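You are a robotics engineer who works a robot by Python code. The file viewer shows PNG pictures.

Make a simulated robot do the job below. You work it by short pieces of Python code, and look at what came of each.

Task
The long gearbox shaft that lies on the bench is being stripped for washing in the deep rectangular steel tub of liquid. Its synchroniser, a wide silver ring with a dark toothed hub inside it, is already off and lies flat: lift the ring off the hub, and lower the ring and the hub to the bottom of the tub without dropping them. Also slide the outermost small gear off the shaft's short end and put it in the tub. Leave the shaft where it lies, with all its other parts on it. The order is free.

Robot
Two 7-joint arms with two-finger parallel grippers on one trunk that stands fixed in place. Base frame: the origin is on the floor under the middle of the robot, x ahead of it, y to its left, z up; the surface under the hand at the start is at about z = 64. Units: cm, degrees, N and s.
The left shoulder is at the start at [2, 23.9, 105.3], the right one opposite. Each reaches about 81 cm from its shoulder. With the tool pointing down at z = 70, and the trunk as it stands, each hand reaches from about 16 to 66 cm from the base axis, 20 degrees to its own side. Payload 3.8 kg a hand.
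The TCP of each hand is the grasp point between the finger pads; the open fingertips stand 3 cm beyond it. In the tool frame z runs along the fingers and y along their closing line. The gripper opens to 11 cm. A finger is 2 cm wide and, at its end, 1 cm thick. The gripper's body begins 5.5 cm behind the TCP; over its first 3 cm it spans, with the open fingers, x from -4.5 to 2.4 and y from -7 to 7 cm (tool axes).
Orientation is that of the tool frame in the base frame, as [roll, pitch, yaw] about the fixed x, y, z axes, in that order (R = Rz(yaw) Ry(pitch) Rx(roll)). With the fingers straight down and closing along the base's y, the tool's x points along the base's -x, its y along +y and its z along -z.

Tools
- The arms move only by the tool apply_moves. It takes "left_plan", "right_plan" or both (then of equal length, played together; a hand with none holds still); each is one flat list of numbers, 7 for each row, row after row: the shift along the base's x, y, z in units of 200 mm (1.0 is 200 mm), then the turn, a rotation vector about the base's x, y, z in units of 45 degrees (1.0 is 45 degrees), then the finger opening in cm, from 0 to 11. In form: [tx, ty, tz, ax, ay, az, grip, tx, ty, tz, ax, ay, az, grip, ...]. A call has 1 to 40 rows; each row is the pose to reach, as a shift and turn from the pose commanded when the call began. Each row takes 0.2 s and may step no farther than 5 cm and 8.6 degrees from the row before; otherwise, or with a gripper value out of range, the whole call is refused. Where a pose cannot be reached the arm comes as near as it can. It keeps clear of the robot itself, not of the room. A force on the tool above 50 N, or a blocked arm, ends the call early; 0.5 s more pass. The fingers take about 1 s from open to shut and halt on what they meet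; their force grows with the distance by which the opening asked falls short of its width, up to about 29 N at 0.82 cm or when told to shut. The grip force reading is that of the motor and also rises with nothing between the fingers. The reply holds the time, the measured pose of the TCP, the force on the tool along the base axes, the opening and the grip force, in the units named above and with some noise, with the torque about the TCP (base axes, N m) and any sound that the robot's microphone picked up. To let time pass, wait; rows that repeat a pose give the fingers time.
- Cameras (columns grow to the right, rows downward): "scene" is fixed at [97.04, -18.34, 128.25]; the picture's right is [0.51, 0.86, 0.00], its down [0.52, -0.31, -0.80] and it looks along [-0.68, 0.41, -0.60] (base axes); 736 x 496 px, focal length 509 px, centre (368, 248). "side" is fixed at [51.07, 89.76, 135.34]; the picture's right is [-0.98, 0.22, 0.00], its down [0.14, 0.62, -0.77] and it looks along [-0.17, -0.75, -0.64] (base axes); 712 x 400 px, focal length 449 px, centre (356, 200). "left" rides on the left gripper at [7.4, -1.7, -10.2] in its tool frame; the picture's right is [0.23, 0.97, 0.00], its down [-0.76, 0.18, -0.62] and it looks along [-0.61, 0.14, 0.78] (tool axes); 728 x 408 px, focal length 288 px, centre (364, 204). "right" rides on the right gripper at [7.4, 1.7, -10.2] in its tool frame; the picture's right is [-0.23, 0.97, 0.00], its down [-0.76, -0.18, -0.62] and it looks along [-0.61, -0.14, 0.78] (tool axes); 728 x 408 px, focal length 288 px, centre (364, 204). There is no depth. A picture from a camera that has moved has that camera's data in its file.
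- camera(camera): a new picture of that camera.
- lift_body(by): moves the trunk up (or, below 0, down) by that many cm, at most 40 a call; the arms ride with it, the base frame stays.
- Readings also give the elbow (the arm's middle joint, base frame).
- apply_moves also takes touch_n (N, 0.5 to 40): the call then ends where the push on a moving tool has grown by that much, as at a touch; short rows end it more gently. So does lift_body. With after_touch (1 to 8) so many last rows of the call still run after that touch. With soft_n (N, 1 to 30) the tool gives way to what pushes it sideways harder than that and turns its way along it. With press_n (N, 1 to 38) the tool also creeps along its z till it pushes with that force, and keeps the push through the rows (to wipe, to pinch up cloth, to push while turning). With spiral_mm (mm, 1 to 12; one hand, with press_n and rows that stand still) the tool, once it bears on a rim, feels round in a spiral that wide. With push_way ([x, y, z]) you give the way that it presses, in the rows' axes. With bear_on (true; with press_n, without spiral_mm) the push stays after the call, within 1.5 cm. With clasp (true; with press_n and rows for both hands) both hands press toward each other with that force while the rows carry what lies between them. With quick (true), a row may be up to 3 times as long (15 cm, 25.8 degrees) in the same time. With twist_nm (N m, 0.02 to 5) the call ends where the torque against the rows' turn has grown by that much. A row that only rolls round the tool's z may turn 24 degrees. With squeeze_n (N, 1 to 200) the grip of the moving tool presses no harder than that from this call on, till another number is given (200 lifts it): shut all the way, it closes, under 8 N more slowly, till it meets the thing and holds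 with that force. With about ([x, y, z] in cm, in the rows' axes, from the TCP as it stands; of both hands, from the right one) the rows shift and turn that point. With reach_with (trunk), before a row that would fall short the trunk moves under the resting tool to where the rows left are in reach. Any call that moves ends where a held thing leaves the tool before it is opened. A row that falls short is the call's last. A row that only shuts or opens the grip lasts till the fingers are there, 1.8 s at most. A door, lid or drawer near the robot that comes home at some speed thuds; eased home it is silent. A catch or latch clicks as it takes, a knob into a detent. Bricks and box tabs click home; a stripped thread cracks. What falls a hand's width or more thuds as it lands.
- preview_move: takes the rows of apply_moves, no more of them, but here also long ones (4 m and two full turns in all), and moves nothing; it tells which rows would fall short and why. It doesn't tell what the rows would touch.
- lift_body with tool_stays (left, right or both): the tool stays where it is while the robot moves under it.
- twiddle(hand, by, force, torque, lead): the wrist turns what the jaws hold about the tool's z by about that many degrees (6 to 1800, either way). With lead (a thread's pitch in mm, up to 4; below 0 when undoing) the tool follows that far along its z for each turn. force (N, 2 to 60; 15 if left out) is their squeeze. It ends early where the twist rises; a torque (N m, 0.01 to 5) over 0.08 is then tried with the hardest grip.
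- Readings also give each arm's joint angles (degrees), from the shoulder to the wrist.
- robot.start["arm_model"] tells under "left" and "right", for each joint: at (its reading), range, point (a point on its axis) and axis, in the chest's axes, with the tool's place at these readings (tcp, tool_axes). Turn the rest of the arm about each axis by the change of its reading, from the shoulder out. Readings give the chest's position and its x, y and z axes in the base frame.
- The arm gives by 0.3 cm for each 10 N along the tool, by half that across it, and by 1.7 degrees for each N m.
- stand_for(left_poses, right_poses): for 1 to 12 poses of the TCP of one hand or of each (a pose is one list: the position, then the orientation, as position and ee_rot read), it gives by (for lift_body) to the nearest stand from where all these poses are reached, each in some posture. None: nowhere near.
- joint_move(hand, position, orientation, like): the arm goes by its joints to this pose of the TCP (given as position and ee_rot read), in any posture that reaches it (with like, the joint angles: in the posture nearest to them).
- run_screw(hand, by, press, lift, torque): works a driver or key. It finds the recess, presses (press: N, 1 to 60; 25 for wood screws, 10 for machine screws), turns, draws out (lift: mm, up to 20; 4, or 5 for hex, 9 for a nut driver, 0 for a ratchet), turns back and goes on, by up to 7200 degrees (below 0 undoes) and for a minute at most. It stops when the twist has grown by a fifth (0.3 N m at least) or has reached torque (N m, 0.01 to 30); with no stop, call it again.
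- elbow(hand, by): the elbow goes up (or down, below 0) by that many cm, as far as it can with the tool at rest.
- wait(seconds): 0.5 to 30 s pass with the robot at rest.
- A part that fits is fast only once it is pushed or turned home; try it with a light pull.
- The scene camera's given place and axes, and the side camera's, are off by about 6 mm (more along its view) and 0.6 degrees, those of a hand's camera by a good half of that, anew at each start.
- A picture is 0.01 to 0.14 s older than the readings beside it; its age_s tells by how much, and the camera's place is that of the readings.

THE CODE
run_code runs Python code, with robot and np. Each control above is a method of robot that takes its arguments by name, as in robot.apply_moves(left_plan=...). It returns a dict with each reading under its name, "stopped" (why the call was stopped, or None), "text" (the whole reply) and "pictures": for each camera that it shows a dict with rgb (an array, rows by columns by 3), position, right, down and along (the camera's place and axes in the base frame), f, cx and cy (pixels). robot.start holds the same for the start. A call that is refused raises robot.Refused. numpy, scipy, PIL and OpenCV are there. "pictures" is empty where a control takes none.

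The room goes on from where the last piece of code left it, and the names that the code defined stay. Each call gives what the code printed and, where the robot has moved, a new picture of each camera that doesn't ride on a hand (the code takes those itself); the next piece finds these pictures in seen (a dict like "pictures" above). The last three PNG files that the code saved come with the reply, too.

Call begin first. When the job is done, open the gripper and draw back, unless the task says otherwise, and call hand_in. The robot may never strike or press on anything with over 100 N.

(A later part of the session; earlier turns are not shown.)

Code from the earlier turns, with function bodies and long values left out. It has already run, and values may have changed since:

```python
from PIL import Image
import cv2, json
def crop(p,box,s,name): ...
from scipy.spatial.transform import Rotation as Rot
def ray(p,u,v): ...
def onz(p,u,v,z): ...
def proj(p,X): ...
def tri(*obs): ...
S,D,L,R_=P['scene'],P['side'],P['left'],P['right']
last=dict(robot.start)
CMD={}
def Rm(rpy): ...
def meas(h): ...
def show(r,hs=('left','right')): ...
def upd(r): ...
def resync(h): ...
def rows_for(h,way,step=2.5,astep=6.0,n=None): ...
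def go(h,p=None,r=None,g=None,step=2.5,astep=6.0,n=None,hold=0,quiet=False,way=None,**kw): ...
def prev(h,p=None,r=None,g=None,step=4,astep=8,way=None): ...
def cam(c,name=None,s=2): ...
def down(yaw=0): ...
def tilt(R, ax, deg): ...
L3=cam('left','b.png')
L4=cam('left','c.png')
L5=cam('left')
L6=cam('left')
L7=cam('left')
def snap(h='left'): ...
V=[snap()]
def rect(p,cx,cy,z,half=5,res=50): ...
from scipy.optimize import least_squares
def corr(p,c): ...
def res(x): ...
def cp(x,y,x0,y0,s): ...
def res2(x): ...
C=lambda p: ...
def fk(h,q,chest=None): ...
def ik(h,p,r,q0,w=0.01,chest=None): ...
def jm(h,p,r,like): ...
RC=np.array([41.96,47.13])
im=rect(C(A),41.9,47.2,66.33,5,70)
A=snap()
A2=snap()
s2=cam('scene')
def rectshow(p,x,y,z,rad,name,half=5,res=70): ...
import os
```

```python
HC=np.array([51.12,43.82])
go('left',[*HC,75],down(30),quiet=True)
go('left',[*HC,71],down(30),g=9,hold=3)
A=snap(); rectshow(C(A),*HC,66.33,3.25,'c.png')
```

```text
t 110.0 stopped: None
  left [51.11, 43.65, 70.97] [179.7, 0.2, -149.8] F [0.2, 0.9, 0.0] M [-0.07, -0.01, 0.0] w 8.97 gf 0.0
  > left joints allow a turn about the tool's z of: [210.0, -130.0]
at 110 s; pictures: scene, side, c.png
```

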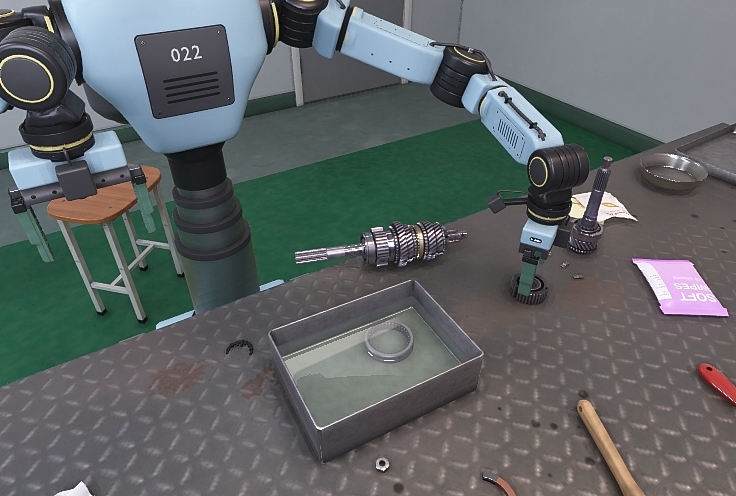

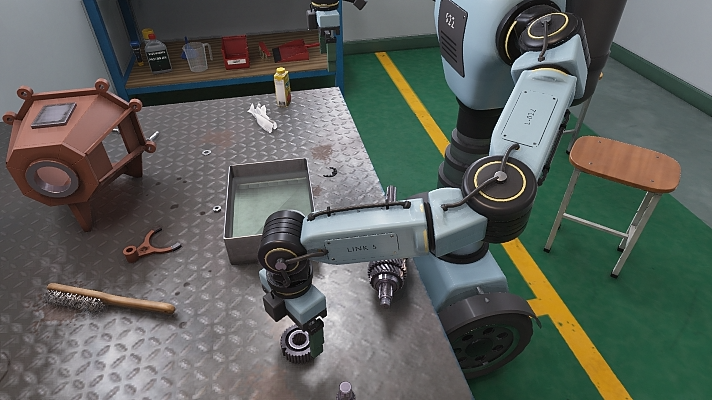

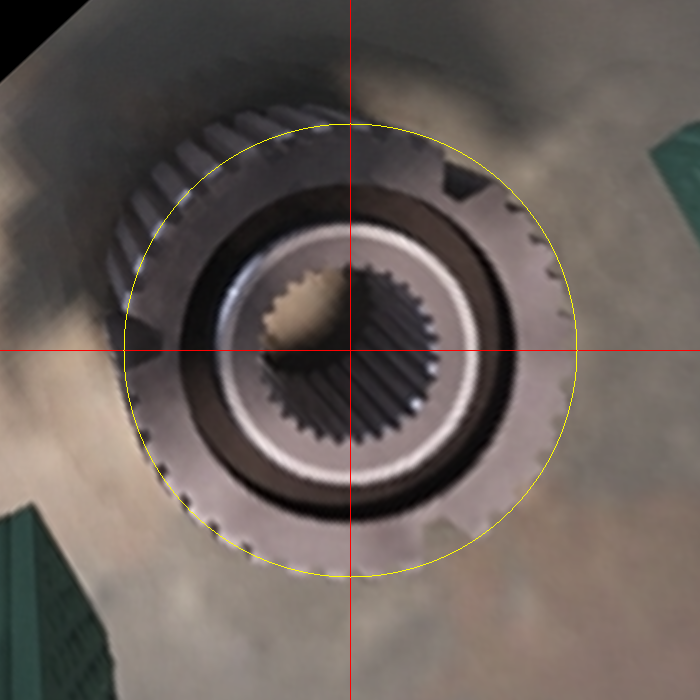

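```python
r=go('left',[51.14,43.86,67.35],step=0.4,touch_n=4)
assert not r['stopped']
go('left',g=7.3,hold=1,quiet=True)
go('left',g=5,hold=3,squeeze_n=12)
go('left',g=5,hold=3,squeeze_n=200)
go('left',CMD['left'][0]+[0,0,3.0],step=0.4,hold=4)
A=snap(); crop(A,(180,20,560,260),3.8,'a.png')
prev('left',way=[([*HC,80],None,None),([56.8,6.5,80],down(0),None),([56.8,6.5,67.3],None,None)])
```

```text
t 112.4 stopped: None
  left [51.09, 43.95, 67.37] [179.7, 0.2, -149.8] F [0.2, 0.3, 0.2] M [0.01, -0.01, 0.04] w 8.97 gf 0.1
  > left joints allow a turn about the tool's z of: [210.0, -130.0]
t 114.6 stopped: None
  left [51.04, 43.76, 67.37] [179.9, 0.4, -150.0] F [1.0, -1.6, 2.0] M [-0.1, -0.03, 0.03] w 6.56 gf 10.6
  > left joints allow a turn about the tool's z of: [210.0, -130.0]
t 115.5 stopped: None
  left [51.03, 43.77, 67.37] [179.9, 0.4, -150.0] F [0.7, -1.3, 2.6] M [-0.02, -0.05, 0.0] w 6.56 gf 28.0
  > left joints allow a turn about the tool's z of: [210.0, -130.0]
t 118.0 stopped: None
  left [51.19, 43.8, 70.27] [179.9, 0.3, -150.0] F [0.3, -0.2, -5.0] M [-0.03, 0.0, 0.0] w 6.56 gf 28.5
  > left joints allow a turn about the tool's z of: [210.0, -130.0]
every row is in reach
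at 118 s; pictures: scene, side, a.png
```

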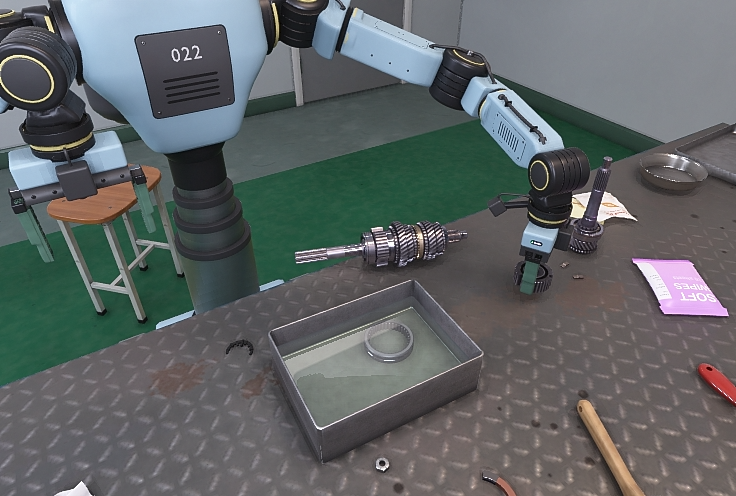

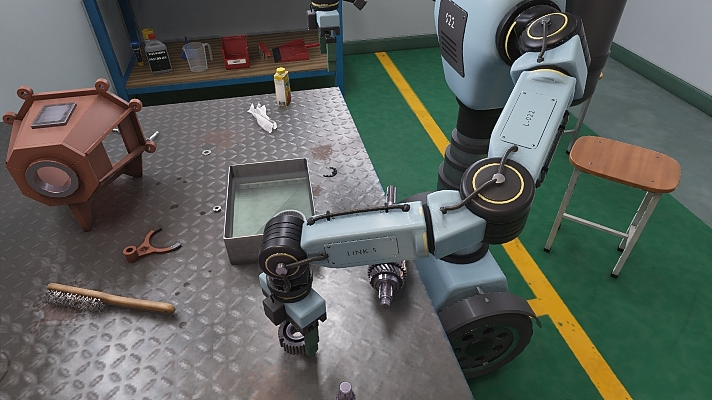

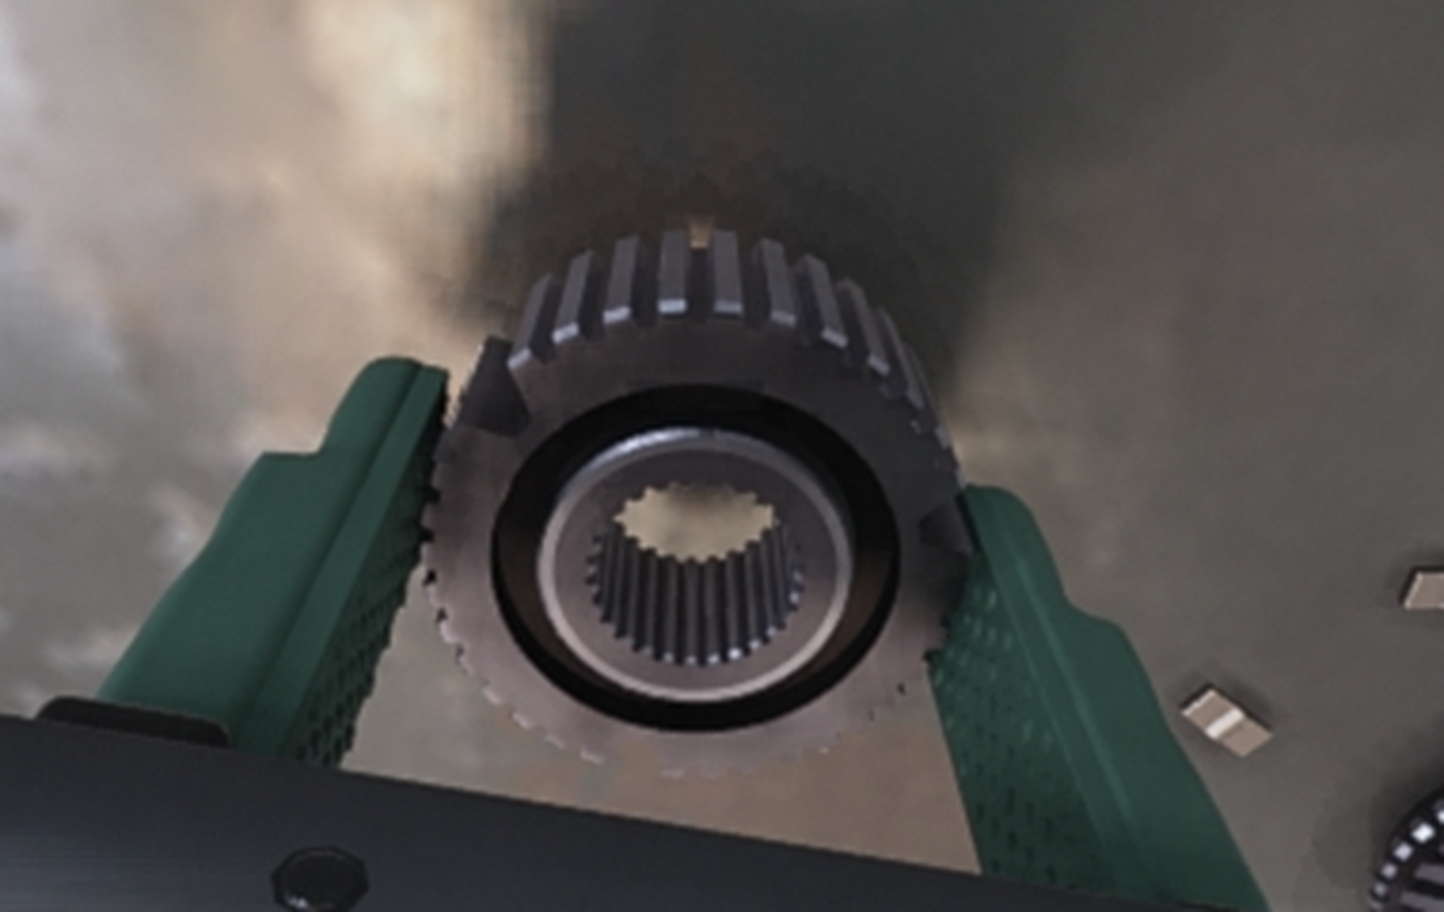

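```python
def chk(r):
    t=[l for l in r['text'].split('\n') if 'sound' in l or 'short' in l or 'stopped' in l or 'hear' in l]
    if t: print('!!',t)
    assert not r['stopped']
chk(go('left',[*HC,80],step=1.5,quiet=True))
chk(go('left',[56.9,7.8,80],down(0),step=1.6,quiet=True))
go('left',[56.9,7.8,75.5],step=1,hold=3)
A=snap(); crop(A,(0,0,728,408),2,'a.png')
```

```text
t 126.4 stopped: None
  left [56.82, 7.57, 75.33] [179.7, 0.3, -179.7] F [-0.2, 0.5, -4.7] M [0.02, -0.04, -0.01] w 6.56 gf 28.7
  > left joints allow a turn about the tool's z of: [210.0, -130.0]
at 126 s; pictures: scene, side, a.png
```

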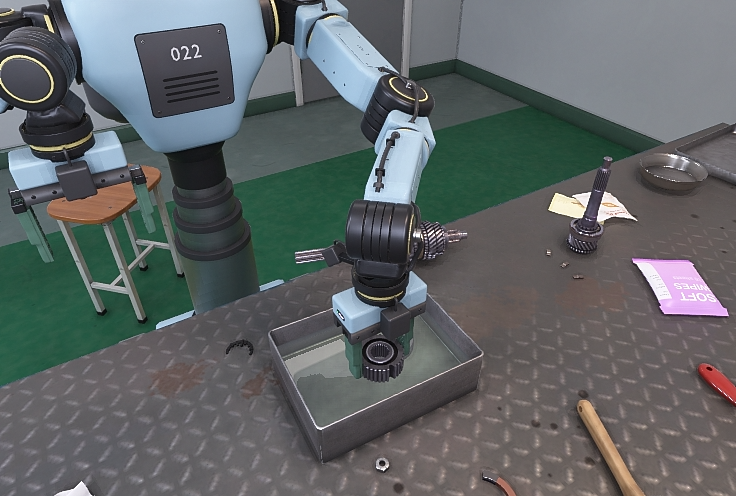

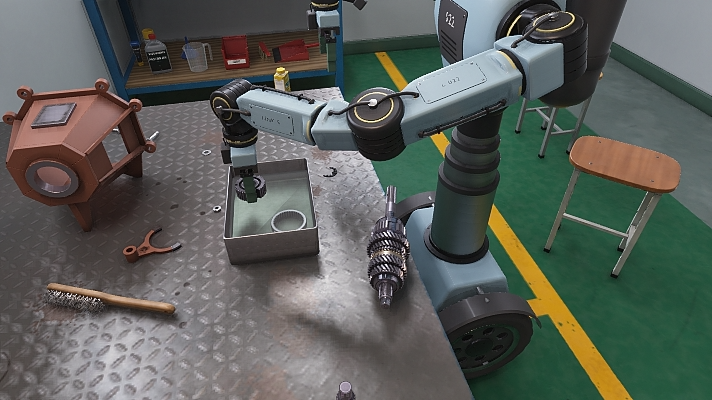

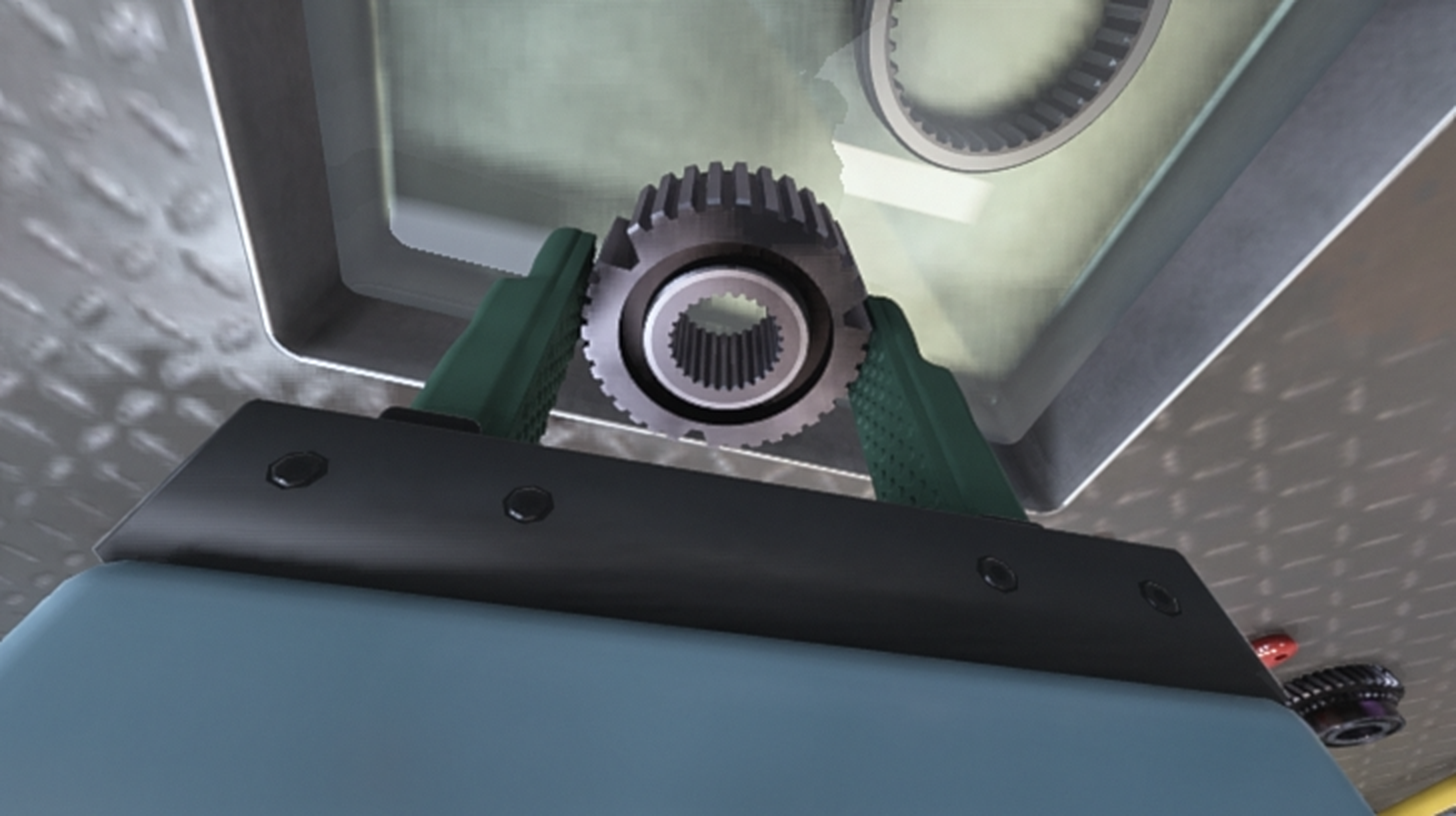

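```python
print(onz(C(A),*cp(720,449,0,0,2),71.5))
r=go('left',[56.9,7.8,68.6],step=0.5,touch_n=4)
if not r['stopped']:
    r=go('left',[56.9,7.8,67.1],step=0.08,touch_n=4.5)
show(upd(robot.wait(seconds=0.8)),('left',))
for i in range(4):
    if last['left_ft_force'][2]<-0.8: go('left',CMD['left'][0]+[0,0,-0.07],n=2,hold=4)
A=snap(); crop(A,(0,0,728,408),2,'a.png')
```

```text
[62.73  8.81 71.5 ]
t 129.7 stopped: None
  left [56.81, 7.81, 68.58] [179.7, 0.3, -179.7] F [-0.2, 0.0, -2.7] M [0.02, -0.01, 0.0] w 6.56 gf 28.8
  > left joints allow a turn about the tool's z of: [210.0, -140.0]
  (resync)
t 133.0 stopped: stopped in row 14 (left hand): the force on the tool changed by as much as was asked; the commanded pose now lies on the row's line, as far along as the tool got
  left [56.96, 7.72, 67.88] [179.9, 0.2, -179.7] F [-0.3, 0.7, -1.8] M [-0.04, 0.01, 0.0] w 6.56 gf 28.2
  > left joints allow a turn about the tool's z of: [210.0, -140.0]
  > stopped in row 14 (left hand): the force on the tool changed by as much as was asked; the commanded pose now lies on the row's line, as far along as the tool got
t 133.8 stopped: None
  left [56.96, 7.72, 67.88] [179.9, 0.2, -179.7] F [0.4, 0.1, -2.1] M [-0.02, -0.03, 0.01] w 6.56 gf 28.8
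t 135.0 stopped: None
  left [56.96, 7.7, 67.88] [179.9, 0.2, -179.7] F [0.2, 0.2, -2.9] M [-0.02, 0.0, -0.02] w 6.56 gf 28.9
  > left joints allow a turn about the tool's z of: [210.0, -140.0]
t 136.3 stopped: None
  left [56.96, 7.7, 67.88] [179.9, 0.2, -179.7] F [-0.2, 0.1, -3.9] M [-0.01, 0.02, 0.0] w 6.56 gf 28.5
  > left joints allow a turn about the tool's z of: [210.0, -140.0]
t 137.6 stopped: None
  left [56.97, 7.69, 67.88] [179.9, 0.2, -179.7] F [-0.2, 0.7, 0.0] M [-0.07, 0.04, 0.02] w 6.56 gf 28.6
  > left joints allow a turn about the tool's z of: [210.0, -140.0]
at 138 s; pictures: scene, side, a.png
```

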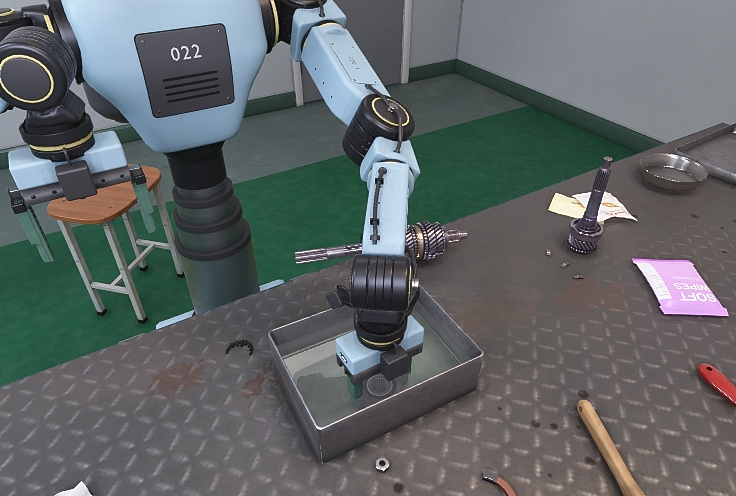

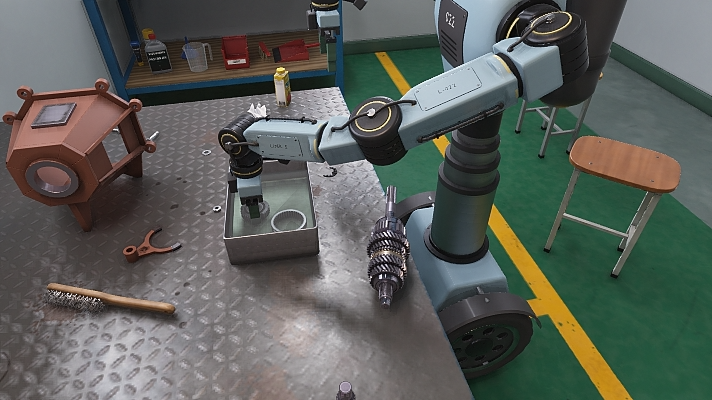

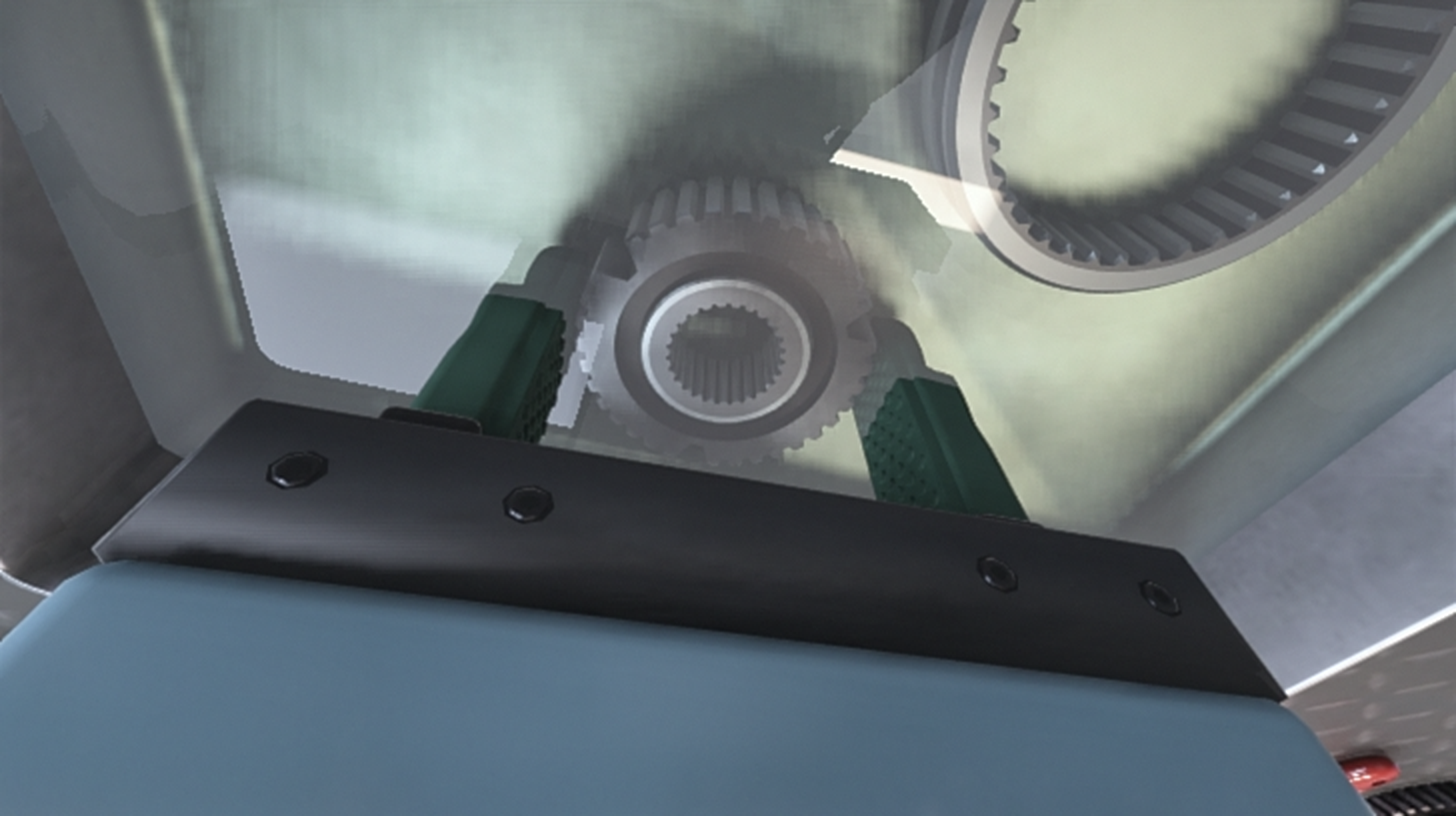

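```python
go('left',g=7.8,hold=2)
chk(go('left',CMD['left'][0]+[0,0,9],step=0.7,quiet=True))
upd(robot.wait(seconds=3))
A=snap(); crop(A,(0,0,728,408),2,'a.png')
chk(go('left',[52,12,82],quiet=True))
chk(go('left',[33,20,81],down(-17),quiet=True,hold=3)); W1=snap()
chk(go('left',[24,15,80],down(-17),quiet=True,hold=3)); W2=snap()
chk(go('left',[27,15,76],down(-17),quiet=True,hold=3)); W3=snap()
chk(go('left',[27,15,80],down(-17),quiet=True))
go('left',[33,37.5,80],down(-17),hold=3); W4=snap()
Image.fromarray(np.vstack([np.hstack([W1['rgb'],W2['rgb']]),np.hstack([W3['rgb'],W4['rgb']])])).save('b.png')
```

```text
t 138.6 stopped: None
  left [57.01, 7.7, 67.59] [179.9, 0.2, -179.7] F [-0.1, 0.1, -0.6] M [-0.04, 0.01, 0.02] w 7.75 gf 0.1
  > left joints allow a turn about the tool's z of: [210.0, -140.0]
!! ['left hand out of reach, approached as far as the arm can: row 5 (row 5: joint 4 at its end (1 is at the shoulder); short by 0.5 cm and 0.0 degrees)']
t 154.5 stopped: None
  left [33.35, 37.81, 80.11] [179.9, -0.1, 162.7] F [0.1, -0.1, -0.4] M [0.05, 0.02, -0.01] w 7.75 gf 0.1
  > left joints allow a turn about the tool's z of: [190.0, -140.0]
at 155 s; pictures: scene, side, a.png, b.png
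```

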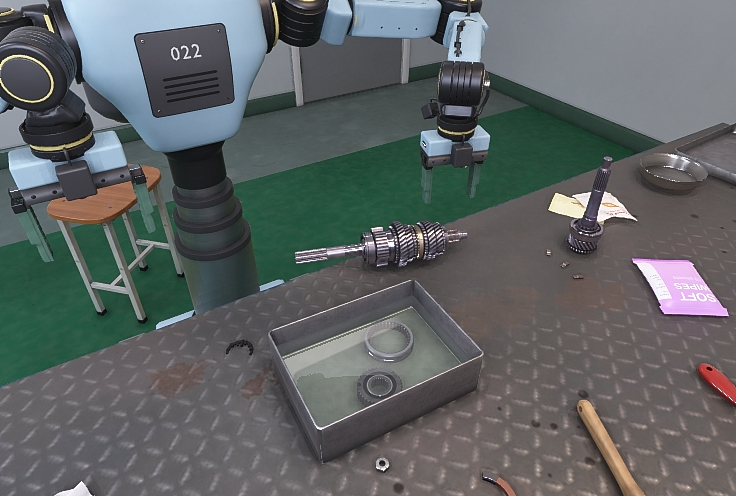

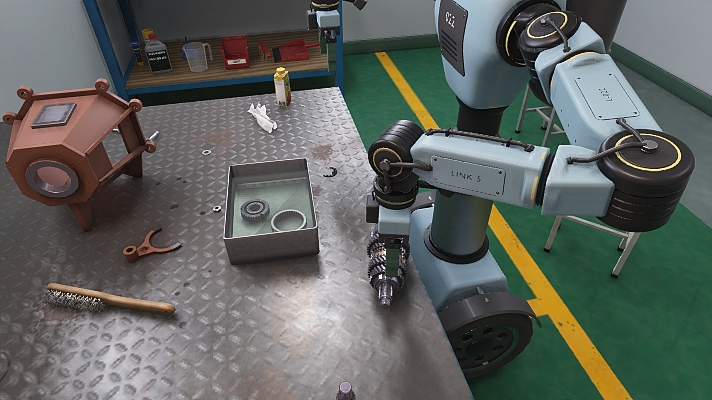

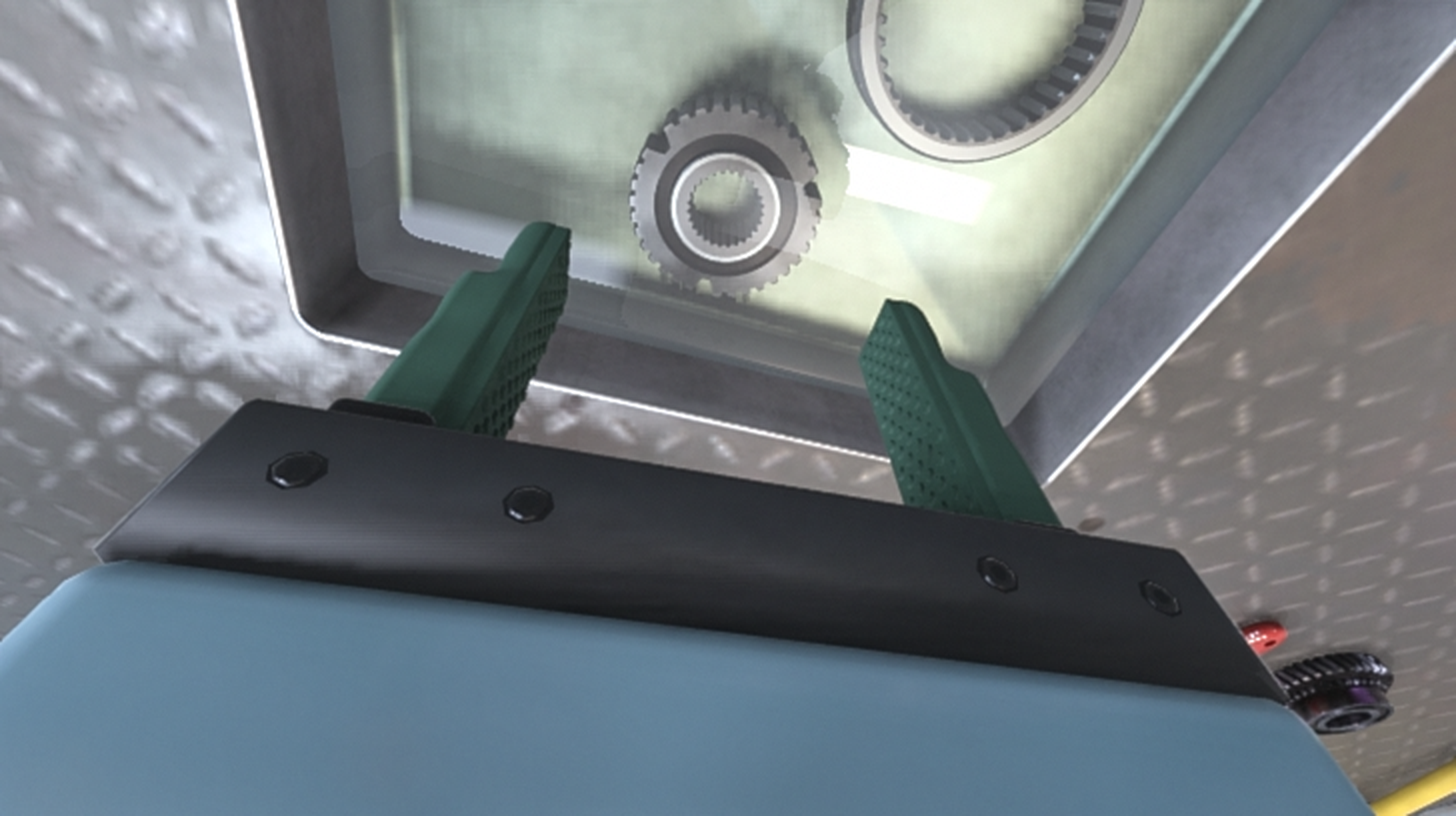

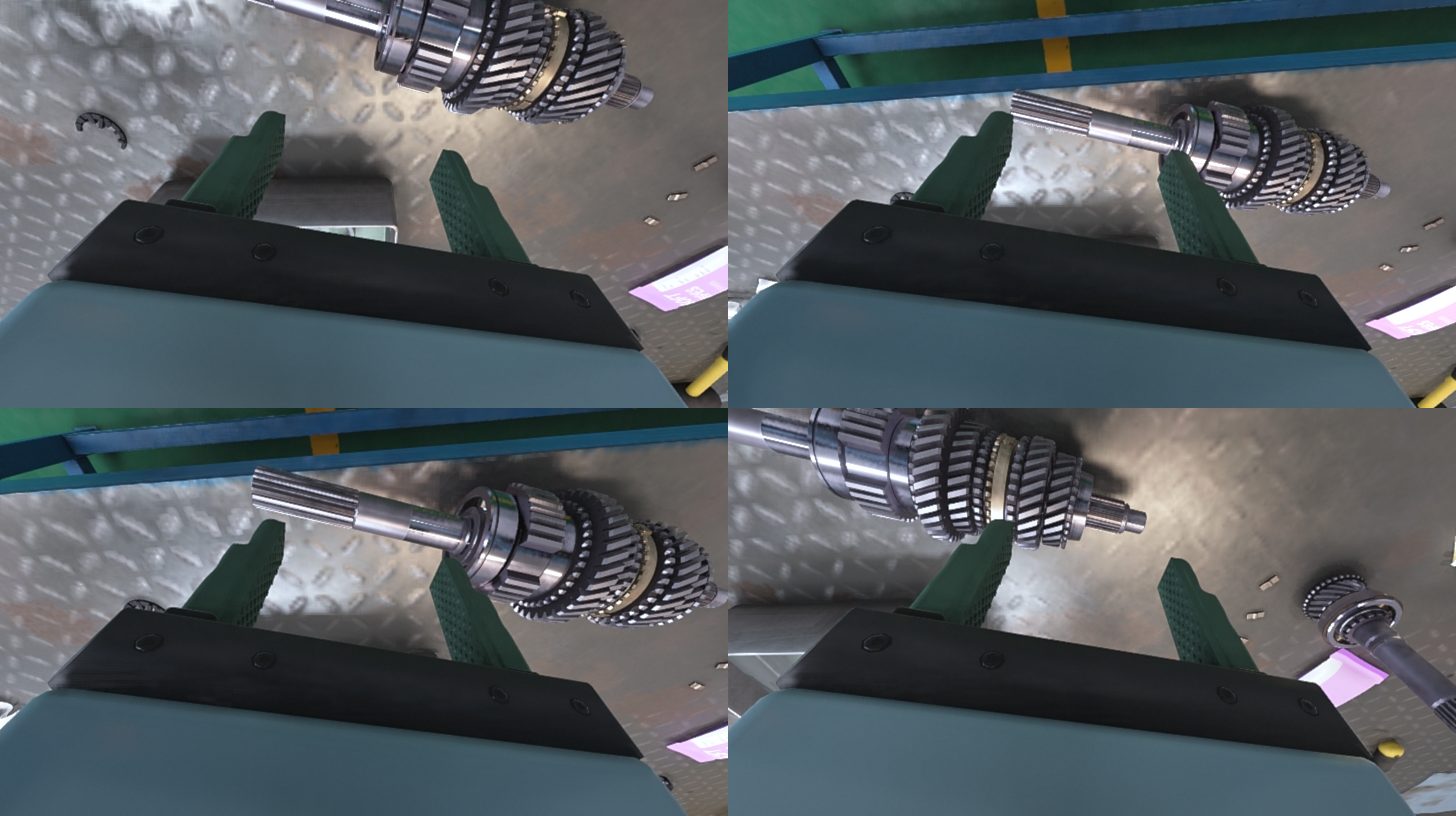

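```python
crop(W3,(230,40,490,180),5.5,'a.png')
crop(W2,(270,70,470,170),7,'b.png')
crop(W4,(240,10,440,150),7,'c.png')
```

```text
at 155 s; pictures: a.png, b.png, c.png
```

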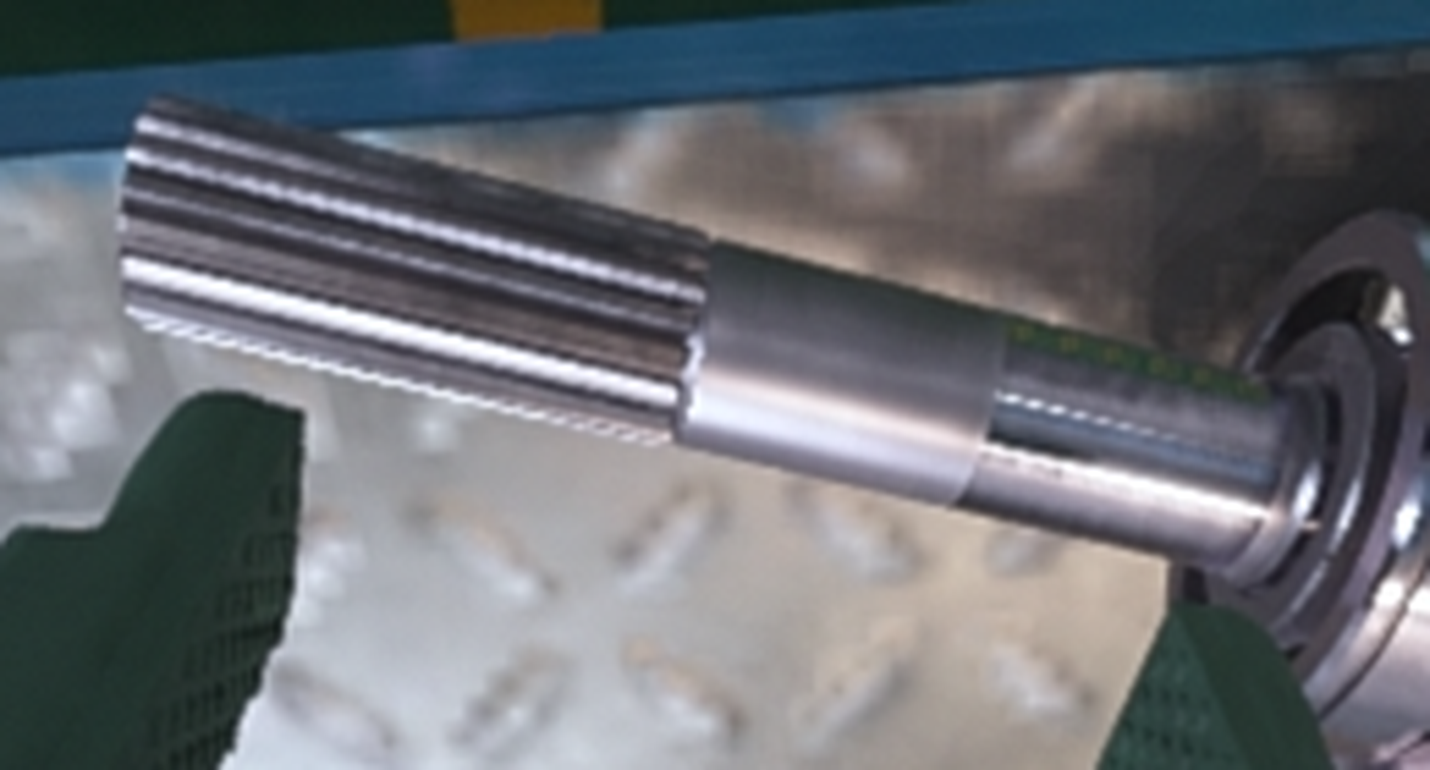

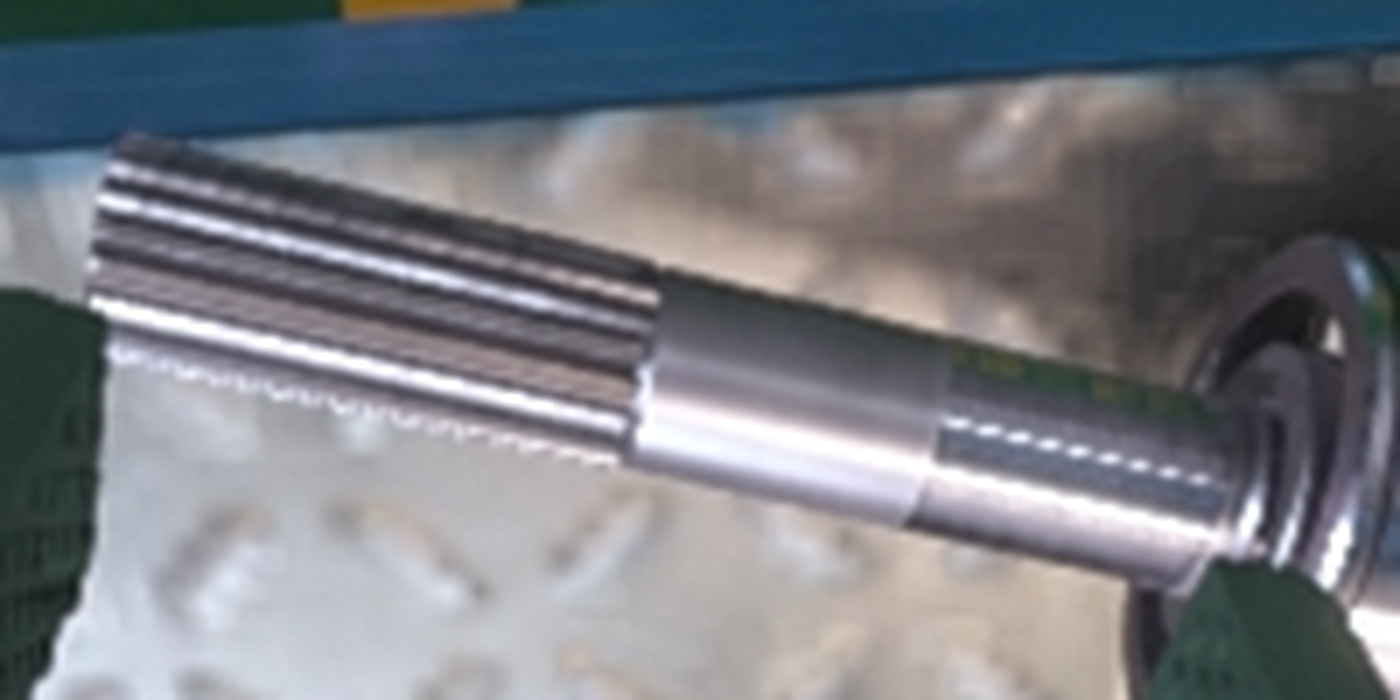

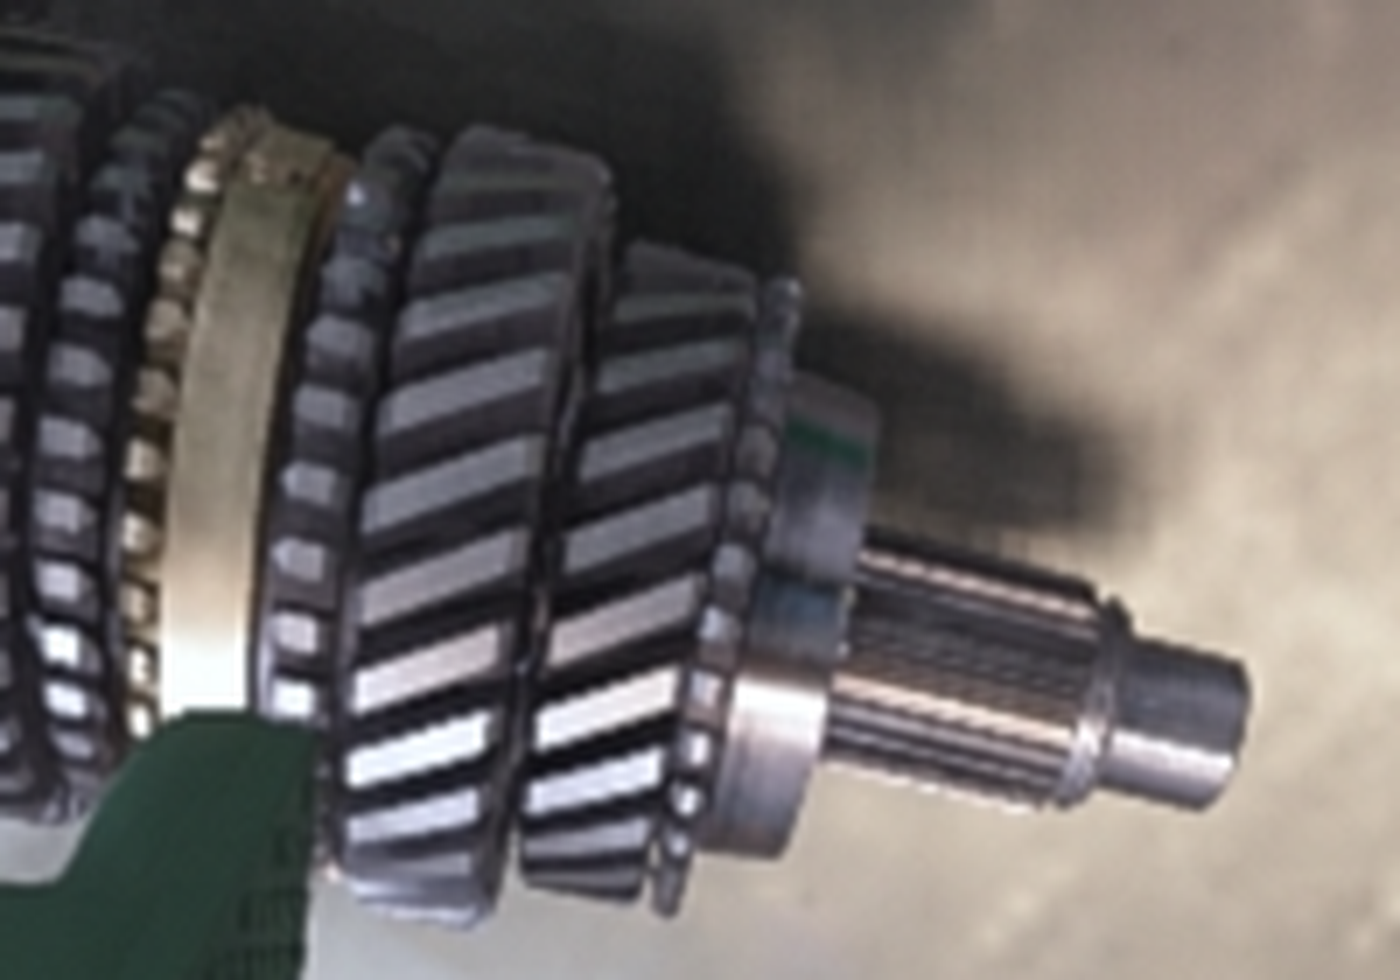

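```python
sil=[] # (cam, uv, radius index)
def add(p,pts,box,k): 
    for x,y in pts: sil.append((p,cp(x,y,*box),k))
add(C(L4),[(515,214),(712,263),(500,345),(695,388),(880,425)],(150,50,4.4),0)
add(C(L3),[(168,90),(325,130),(450,157),(330,224),(445,253)],(0,20,3),0)
add(C(W3),[(715,241),(1000,312),(1230,370),(685,447),(955,506),(1160,553)],(230,40,5.5),0)
add(C(W2),[(665,269),(940,338),(1180,395),(630,466),(905,526),(1120,574)],(270,70,7),0)
add(C(L5),[(960,478),(1033,492),(935,588),(1010,600)],(200,20,4.5),1)
add(C(L6),[(1020,280),(1110,300),(985,412),(1075,433)],(180,0,4.5),1)
add(C(L7),[(760,459),(848,476),(740,580),(830,593)],(140,0,4.5),1)
add(C(V[2]),[(430,175),(595,185),(418,290),(580,300)],(240,120,7),1)
add(C(W4),[(1135,640),(1235,660),(1105,788),(1205,809)],(240,10,7),1)
# fixed cameras: correct by known points
kn=[([41.96,47.13,66.33],cp(912,402,280,150,4),cp(275,880,300,170,5)),
    ([51.14,43.82,66.33],cp(1002,768-440,280,200,4),None),
    ([44.3,56.1,64.3],cp(1075,410,280,150,4),None),([48.75,55.82,64.3],cp(1138,459,280,150,4),None),([52.54,55,64.3],cp(1191,508,280,150,4),None),
    ([35.12,41.86,68.36],cp(748,339,280,150,4),cp(427,675,300,170,5)),
    ([44.56,22.3,71.5],(413,280),(317,228)),([61.65,-4.5,71.5],(319,429),(230,166)),([62.76,21.16,71.5],(484,354),(224,238))]
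def fitfix(p,i):
    K=[(k[0],k[i]) for k in kn if k[i] is not None]
    f=lambda c:np.r_[(proj(corr(p,c),np.array([k[0] for k in K]))-np.array([k[1] for k in K])).ravel()/0.8,c[:3]/0.6,c[3:]/0.5]
    s=least_squares(f,np.zeros(6));print(s.x,s.fun[:-6]*.8);return s.x
CS=fitfix(S,1);CD=fitfix(D,2)
Sc=corr(S,CS);Dc=corr(D,CD)
def axis(x):
    a=np.array([x[0],41.86,x[1]]);yaw,pit=np.radians(x[2:4])
    return a,np.array([np.sin(yaw)*np.cos(pit),np.cos(yaw)*np.cos(pit),np.sin(pit)])
def f(x,extra=True):
    a,d=axis(x);o=[]
    for p,uv,k in sil:
        c,r=ray(p,*uv);n=np.cross(d,r);n/=np.linalg.norm(n);o.append((abs((c-a)@n)-x[4+k])/0.07)
    if extra:
      for p,uv in[(Sc,cp(62,431,280,150,4)),(Sc,cp(190,412,280,150,4)),(Sc,cp(748,339,280,150,4)),(Dc,cp(458,92,300,170,5))]:
        c,r=ray(p,*uv);n=np.cross(d,r);n/=np.linalg.norm(n);o.append((c-a)@n/0.08)
    return np.array(o)
for ex in(False,True):
    s=least_squares(f,[35.1,68.3,17,0,1.2,.8],args=(ex,));print(s.x,np.sqrt(np.diag(np.linalg.inv(s.jac.T@s.jac))),np.std(s.fun),s.fun[-4:])
A0,AX=axis(s.x);print(A0,AX)
def sr(p,uv):
    c,r=ray(p,*uv);n=np.cross(AX,r);n/=np.linalg.norm(n)
    t=np.linalg.lstsq(np.array([AX,-r]).T,c-A0,rcond=None)[0]
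    return round(t[0],2),round(abs((c-A0)@n),2)
for nm,pp,box,pts in[('W4',W4,(240,10,7),[(630,240),(755,272),(795,280),(875,400),(605,165),(465,125),(522,878),(640,898),(672,915),(780,855),(485,922),(1240,662),(1205,809)]),
   ('L5',L5,(200,20,4.5),[(585,193),(680,218),(708,218),(772,310),(572,135),(465,108),(503,652),(590,670),(615,682),(700,637),(472,688),(1038,494),(1012,600)]),
   ('L3',L3,(0,20,3),[(810,92),(870,105),(755,462),(820,470),(1060,186),(1112,200),(1005,485),(1055,490),(610,74),(715,98)])]:
    print(nm,[sr(C(pp),cp(x,y,*box)) for x,y in pts])
```

```text
[-0.27  0.52  0.86  0.39  0.08  0.  ] [ 1.23  1.23  0.59  1.21 -0.65 -0.55 -0.46 -0.77 -1.4  -1.18  0.5  -0.53  2.5   0.43 -0.49  0.31 -1.51 -0.22]
[0.07 0.37 0.34 0.05 0.01 0.25] [-0.02 -0.92  0.22  1.1  -1.12  0.27 -0.2  -0.71  1.07  0.3 ]
[35.2  68.28 16.97  2.19  1.11  0.82] [0.03 0.09 0.32 0.78 0.02 0.02] 0.8501471219855332 [-0.72 -0.17 -0.24 -0.54]
[35.21 68.26 18.01 -0.31  1.06  0.82] [0.02 0.06 0.06 0.15 0.02 0.02] 0.9670219548017455 [-0.14  1.03  0.35 -0.31]
[35.21 41.86 68.26] [ 0.31  0.95 -0.01]
W4 [(np.float64(-7.46), np.float64(3.25)), (np.float64(-6.21), np.float64(3.26)), (np.float64(-5.81), np.float64(3.28)), (np.float64(-4.78), np.float64(2.41)), (np.float64(-7.79), np.float64(3.82)), (np.float64(-9.14), np.float64(3.84)), (np.float64(-7.5), np.float64(3.09)), (np.float64(-6.21), np.float64(3.04)), (np.float64(-5.84), np.float64(3.14)), (np.float64(-4.8), np.float64(2.27)), (np.float64(-7.8), np.float64(3.63)), (np.float64(-0.3), np.float64(0.8)), (np.float64(-0.25), np.float64(0.78))]
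L5 [(np.float64(-7.44), np.float64(3.26)), (np.float64(-6.15), np.float64(3.26)), (np.float64(-5.79), np.float64(3.35)), (np.float64(-4.66), np.float64(2.43)), (np.float64(-7.71), np.float64(3.89)), (np.float64(-9.09), np.float64(3.87)), (np.float64(-7.45), np.float64(3.04)), (np.float64(-6.18), np.float64(3.04)), (np.float64(-5.79), np.float64(3.14)), (np.float64(-4.68), np.float64(2.24)), (np.float64(-7.78), np.float64(3.64)), (np.float64(-0.16), np.float64(0.87)), (np.float64(-0.11), np.float64(0.72))]
L3 [(np.float64(-14.98), np.float64(4.35)), (np.float64(-13.64), np.float64(4.4)), (np.float64(-15.09), np.float64(4.44)), (np.float64(-13.53), np.float64(4.33)), (np.float64(-9.04), np.float64(3.74)), (np.float64(-7.74), np.float64(3.72)), (np.float64(-8.92), np.float64(3.78)), (np.float64(-7.62), np.float64(3.65)), (np.float64(-19.32), np.float64(3.67)), (np.float64(-17.06), np.float64(3.73))]
at 155 s; pictures: none, as the robot has not moved
```

```python
UP=np.array([0,0,1.]);LAT=np.cross(AX,UP);LAT/=np.linalg.norm(LAT);UPA=np.cross(LAT,AX)
def frame(z,x): return Rot.from_matrix(np.array([x,np.cross(z,x),z]).T)
def grasp(th,camdown,s0=-7.35,h=-0.3):
    t=np.radians(th);z=-np.sin(t)*AX-np.cos(t)*UPA;xd=np.cos(t)*AX-np.sin(t)*UPA
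    corner=A0+s0*AX+h*UPA
    return corner-3*z+xd,frame(z,xd if camdown else -xd)
def lay(th,camdown,c,az):
    t=np.radians(90-th);fw=np.array([np.cos(np.radians(az)),np.sin(np.radians(az)),0])
    z=np.sin(t)*fw-np.cos(t)*UP;xu=np.cos(t)*fw+np.sin(t)*UP
    corner=np.array([c[0],c[1],64.05+0.12])+0.3*fw
    return corner-3*z+xu,frame(z,xu if camdown else -xu)
qn=np.array(last['left_joint angles']);print(qn)
def segd(a,b,c):
    best=1e9
    for s in np.linspace(0,1,30):
        p=a+(b-a)*s; best=min(best,np.linalg.norm(p-np.array([c[0],c[1],np.clip(p[2],64,c[2])])))
    return best
for th,cd in[(35,True),(40,True),(45,False),(40,False)]:
    p,r=grasp(th,cd);q0=qn.copy();q0[6]+=(-90 if cd else 90)
    q,e=ik('left',p,r,q0);q2,e2=ik('left',p+8.5*AX,r,q);pts=fk('left',q2)[2]
    print(th,cd,p,q.round(0),round(e,2),q2.round(0),round(e2,2),'elbow',pts[3],'wrist',pts[5],'d',segd(pts[3],pts[5],[46.9,63.6,84.5]))
    for az,c in[(0,(54,42)),(30,(53,44)),(60,(51,46)),(90,(49,46))]:
        pl,rl=lay(th,cd,c,az);q3,e3=ik('left',pl,rl,q2);pts=fk('left',q3)[2];print('    lay',az,q3.round(0),round(e3,2),pts[3],pts[5])
qr=np.array(last['right_joint angles'])
for yaw in(72,-108):
    q,e=ik('right',A0-26.5*AX+[0,0,1.5],down(yaw),qr);print(yaw,q.round(0),e,fk('right',q)[2][3])
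```

```text
[ 57.6  80.6 -68.  122.9  80.3 -84.5  24.5]
35 True [33.72 37.29 69.87] [  41.   74.  -66.   93.  113.  -71. -103.] 0.01 [  44.   70.  -65.   73.  115.  -81. -116.] 0.0 elbow [12.28 53.33 96.92] wrist [39.74 55.82 85.33] d 10.603925884440464
    lay 0 [  16.   56.  -38.   89.   15.  -26. -130.] 0.02 [ 9.72 49.62 87.63] [36.85 42.   77.61]
    lay 30 [ 37.  57. -68.  93.  -1. -58. -83.] 0.01 [14.94 49.32 90.37] [38.15 35.42 77.61]
    lay 60 [ 50.  49. -83.  85.  11. -84. -64.] 0.01 [20.35 46.22 91.03] [42.43 31.15 77.61]
    lay 90 [ 60.  37. -92.  67.  31. -98. -48.] 0.01 [25.81 41.1  91.99] [49.   28.85 77.61]
40 True [33.77 37.44 69.64] [  38.   72.  -64.   88.  118.  -73. -107.] 0.01 [  43.   68.  -63.   67.  118.  -86. -120.] 0.0 elbow [13.06 52.7  95.83] wrist [40.2  57.21 84.09] d 9.261031188595668
    lay 0 [  24.   59.  -47.   89.   24.  -30. -132.] 0.01 [11.36 50.36 89.57] [38.09 42.   79.08]
    lay 30 [ 37.  57. -65.  92.   7. -58. -90.] 0.01 [15.   49.37 90.49] [39.22 36.04 79.08]
    lay 60 [ 49.  50. -78.  85.  15. -82. -69.] 0.01 [19.84 46.71 91.16] [43.05 32.22 79.08]
    lay 90 [ 59.  40. -87.  70.  32. -97. -50.] 0.01 [24.98 42.27 92.08] [49.   30.09 79.08]
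45 False [33.81 37.57 69.4 ] [ 36.  70. -61.  84. 122. -77.  69.] 0.01 [ 42.  64. -61.  60. 121. -91.  56.] 0.0 elbow [13.98 51.88 94.63] wrist [40.61 58.49 82.72] d 8.099497188755311
    lay 0 [ 30.  60. -53.  88.  33. -33.  43.] 0.01 [12.74 50.57 90.81] [39.45 42.   80.44]
    lay 30 [ 37.  56. -62.  91.  15. -58.  83.] 0.01 [15.29 49.33 90.68] [40.4  36.73 80.44]
    lay 60 [ 48.  51. -74.  85.  20. -80. 107.] 0.01 [19.43 47.08 91.26] [43.73 33.4  80.44]
    lay 90 [ 57.  42. -82.  71.  34. -95. 127.] 0.01 [24.12 43.29 92.08] [49.   31.45 80.44]
40 False [33.77 37.44 69.64] [ 38.  72. -64.  88. 118. -73.  73.] 0.01 [ 43.  68. -63.  67. 118. -86.  60.] 0.0 elbow [13.06 52.7  95.83] wrist [40.2  57.21 84.09] d 9.260501584373406
    lay 0 [ 24.  59. -47.  89.  24. -30.  48.] 0.01 [11.36 50.36 89.57] [38.09 42.   79.08]
    lay 30 [ 37.  57. -65.  92.   7. -58.  90.] 0.01 [15.   49.37 90.49] [39.22 36.05 79.08]
    lay 60 [ 49.  50. -78.  85.  15. -82. 111.] 0.01 [19.83 46.71 91.16] [43.05 32.22 79.08]
    lay 90 [ 59.  40. -87.  70.  32. -97. 130.] 0.01 [24.98 42.27 92.08] [49.   30.09 79.08]
72 [  72.  -16. -105.   83. -106.   79. -149.] 0.007862017795716835 [ 30.57 -12.27  95.64]
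-108 [  55.  -14.  -89.   83. -125.   94.   23.] 0.009474974268032177 [ 27.19 -13.25  88.27]
at 155 s; pictures: none, as the robot has not moved
```

```python
chk(go('left',[36,42,82],down(-17),g=9,quiet=True))
PR=A0-26.0*AX
prev('right',way=[([PR[0],PR[1]-8,84],down(72),None),([PR[0],PR[1],80],None,None),(PR+[0,0,1.5],None,None)])
chk(go('right',[30,0,88],down(45),g=6,quiet=True))
chk(go('right',[PR[0],PR[1],82],down(72),quiet=True))
go('right',[PR[0],PR[1],75],down(72),hold=3)
print(last['right_joint angles'],last['right_elbow'],PR)
B=snap('right');crop(B,(0,0,728,408),2,'a.png')
```

```text
every row is in reach
t 161.1 stopped: None
  right [27.21, 17.03, 74.83] [180.0, -0.2, -107.7] F [1.0, 0.1, -0.1] M [-0.01, 0.03, 0.01] w 6.03 gf 0.1
  > right joints allow a turn about the tool's z of: [270.0, -20.0]
[77.4, -16.1, -101.0, 85.7, -101.6, 81.9, -148.4] [31.18, -12.18, 99.01] [27.17 17.13 68.4 ]
at 161 s; pictures: scene, side, a.png
```

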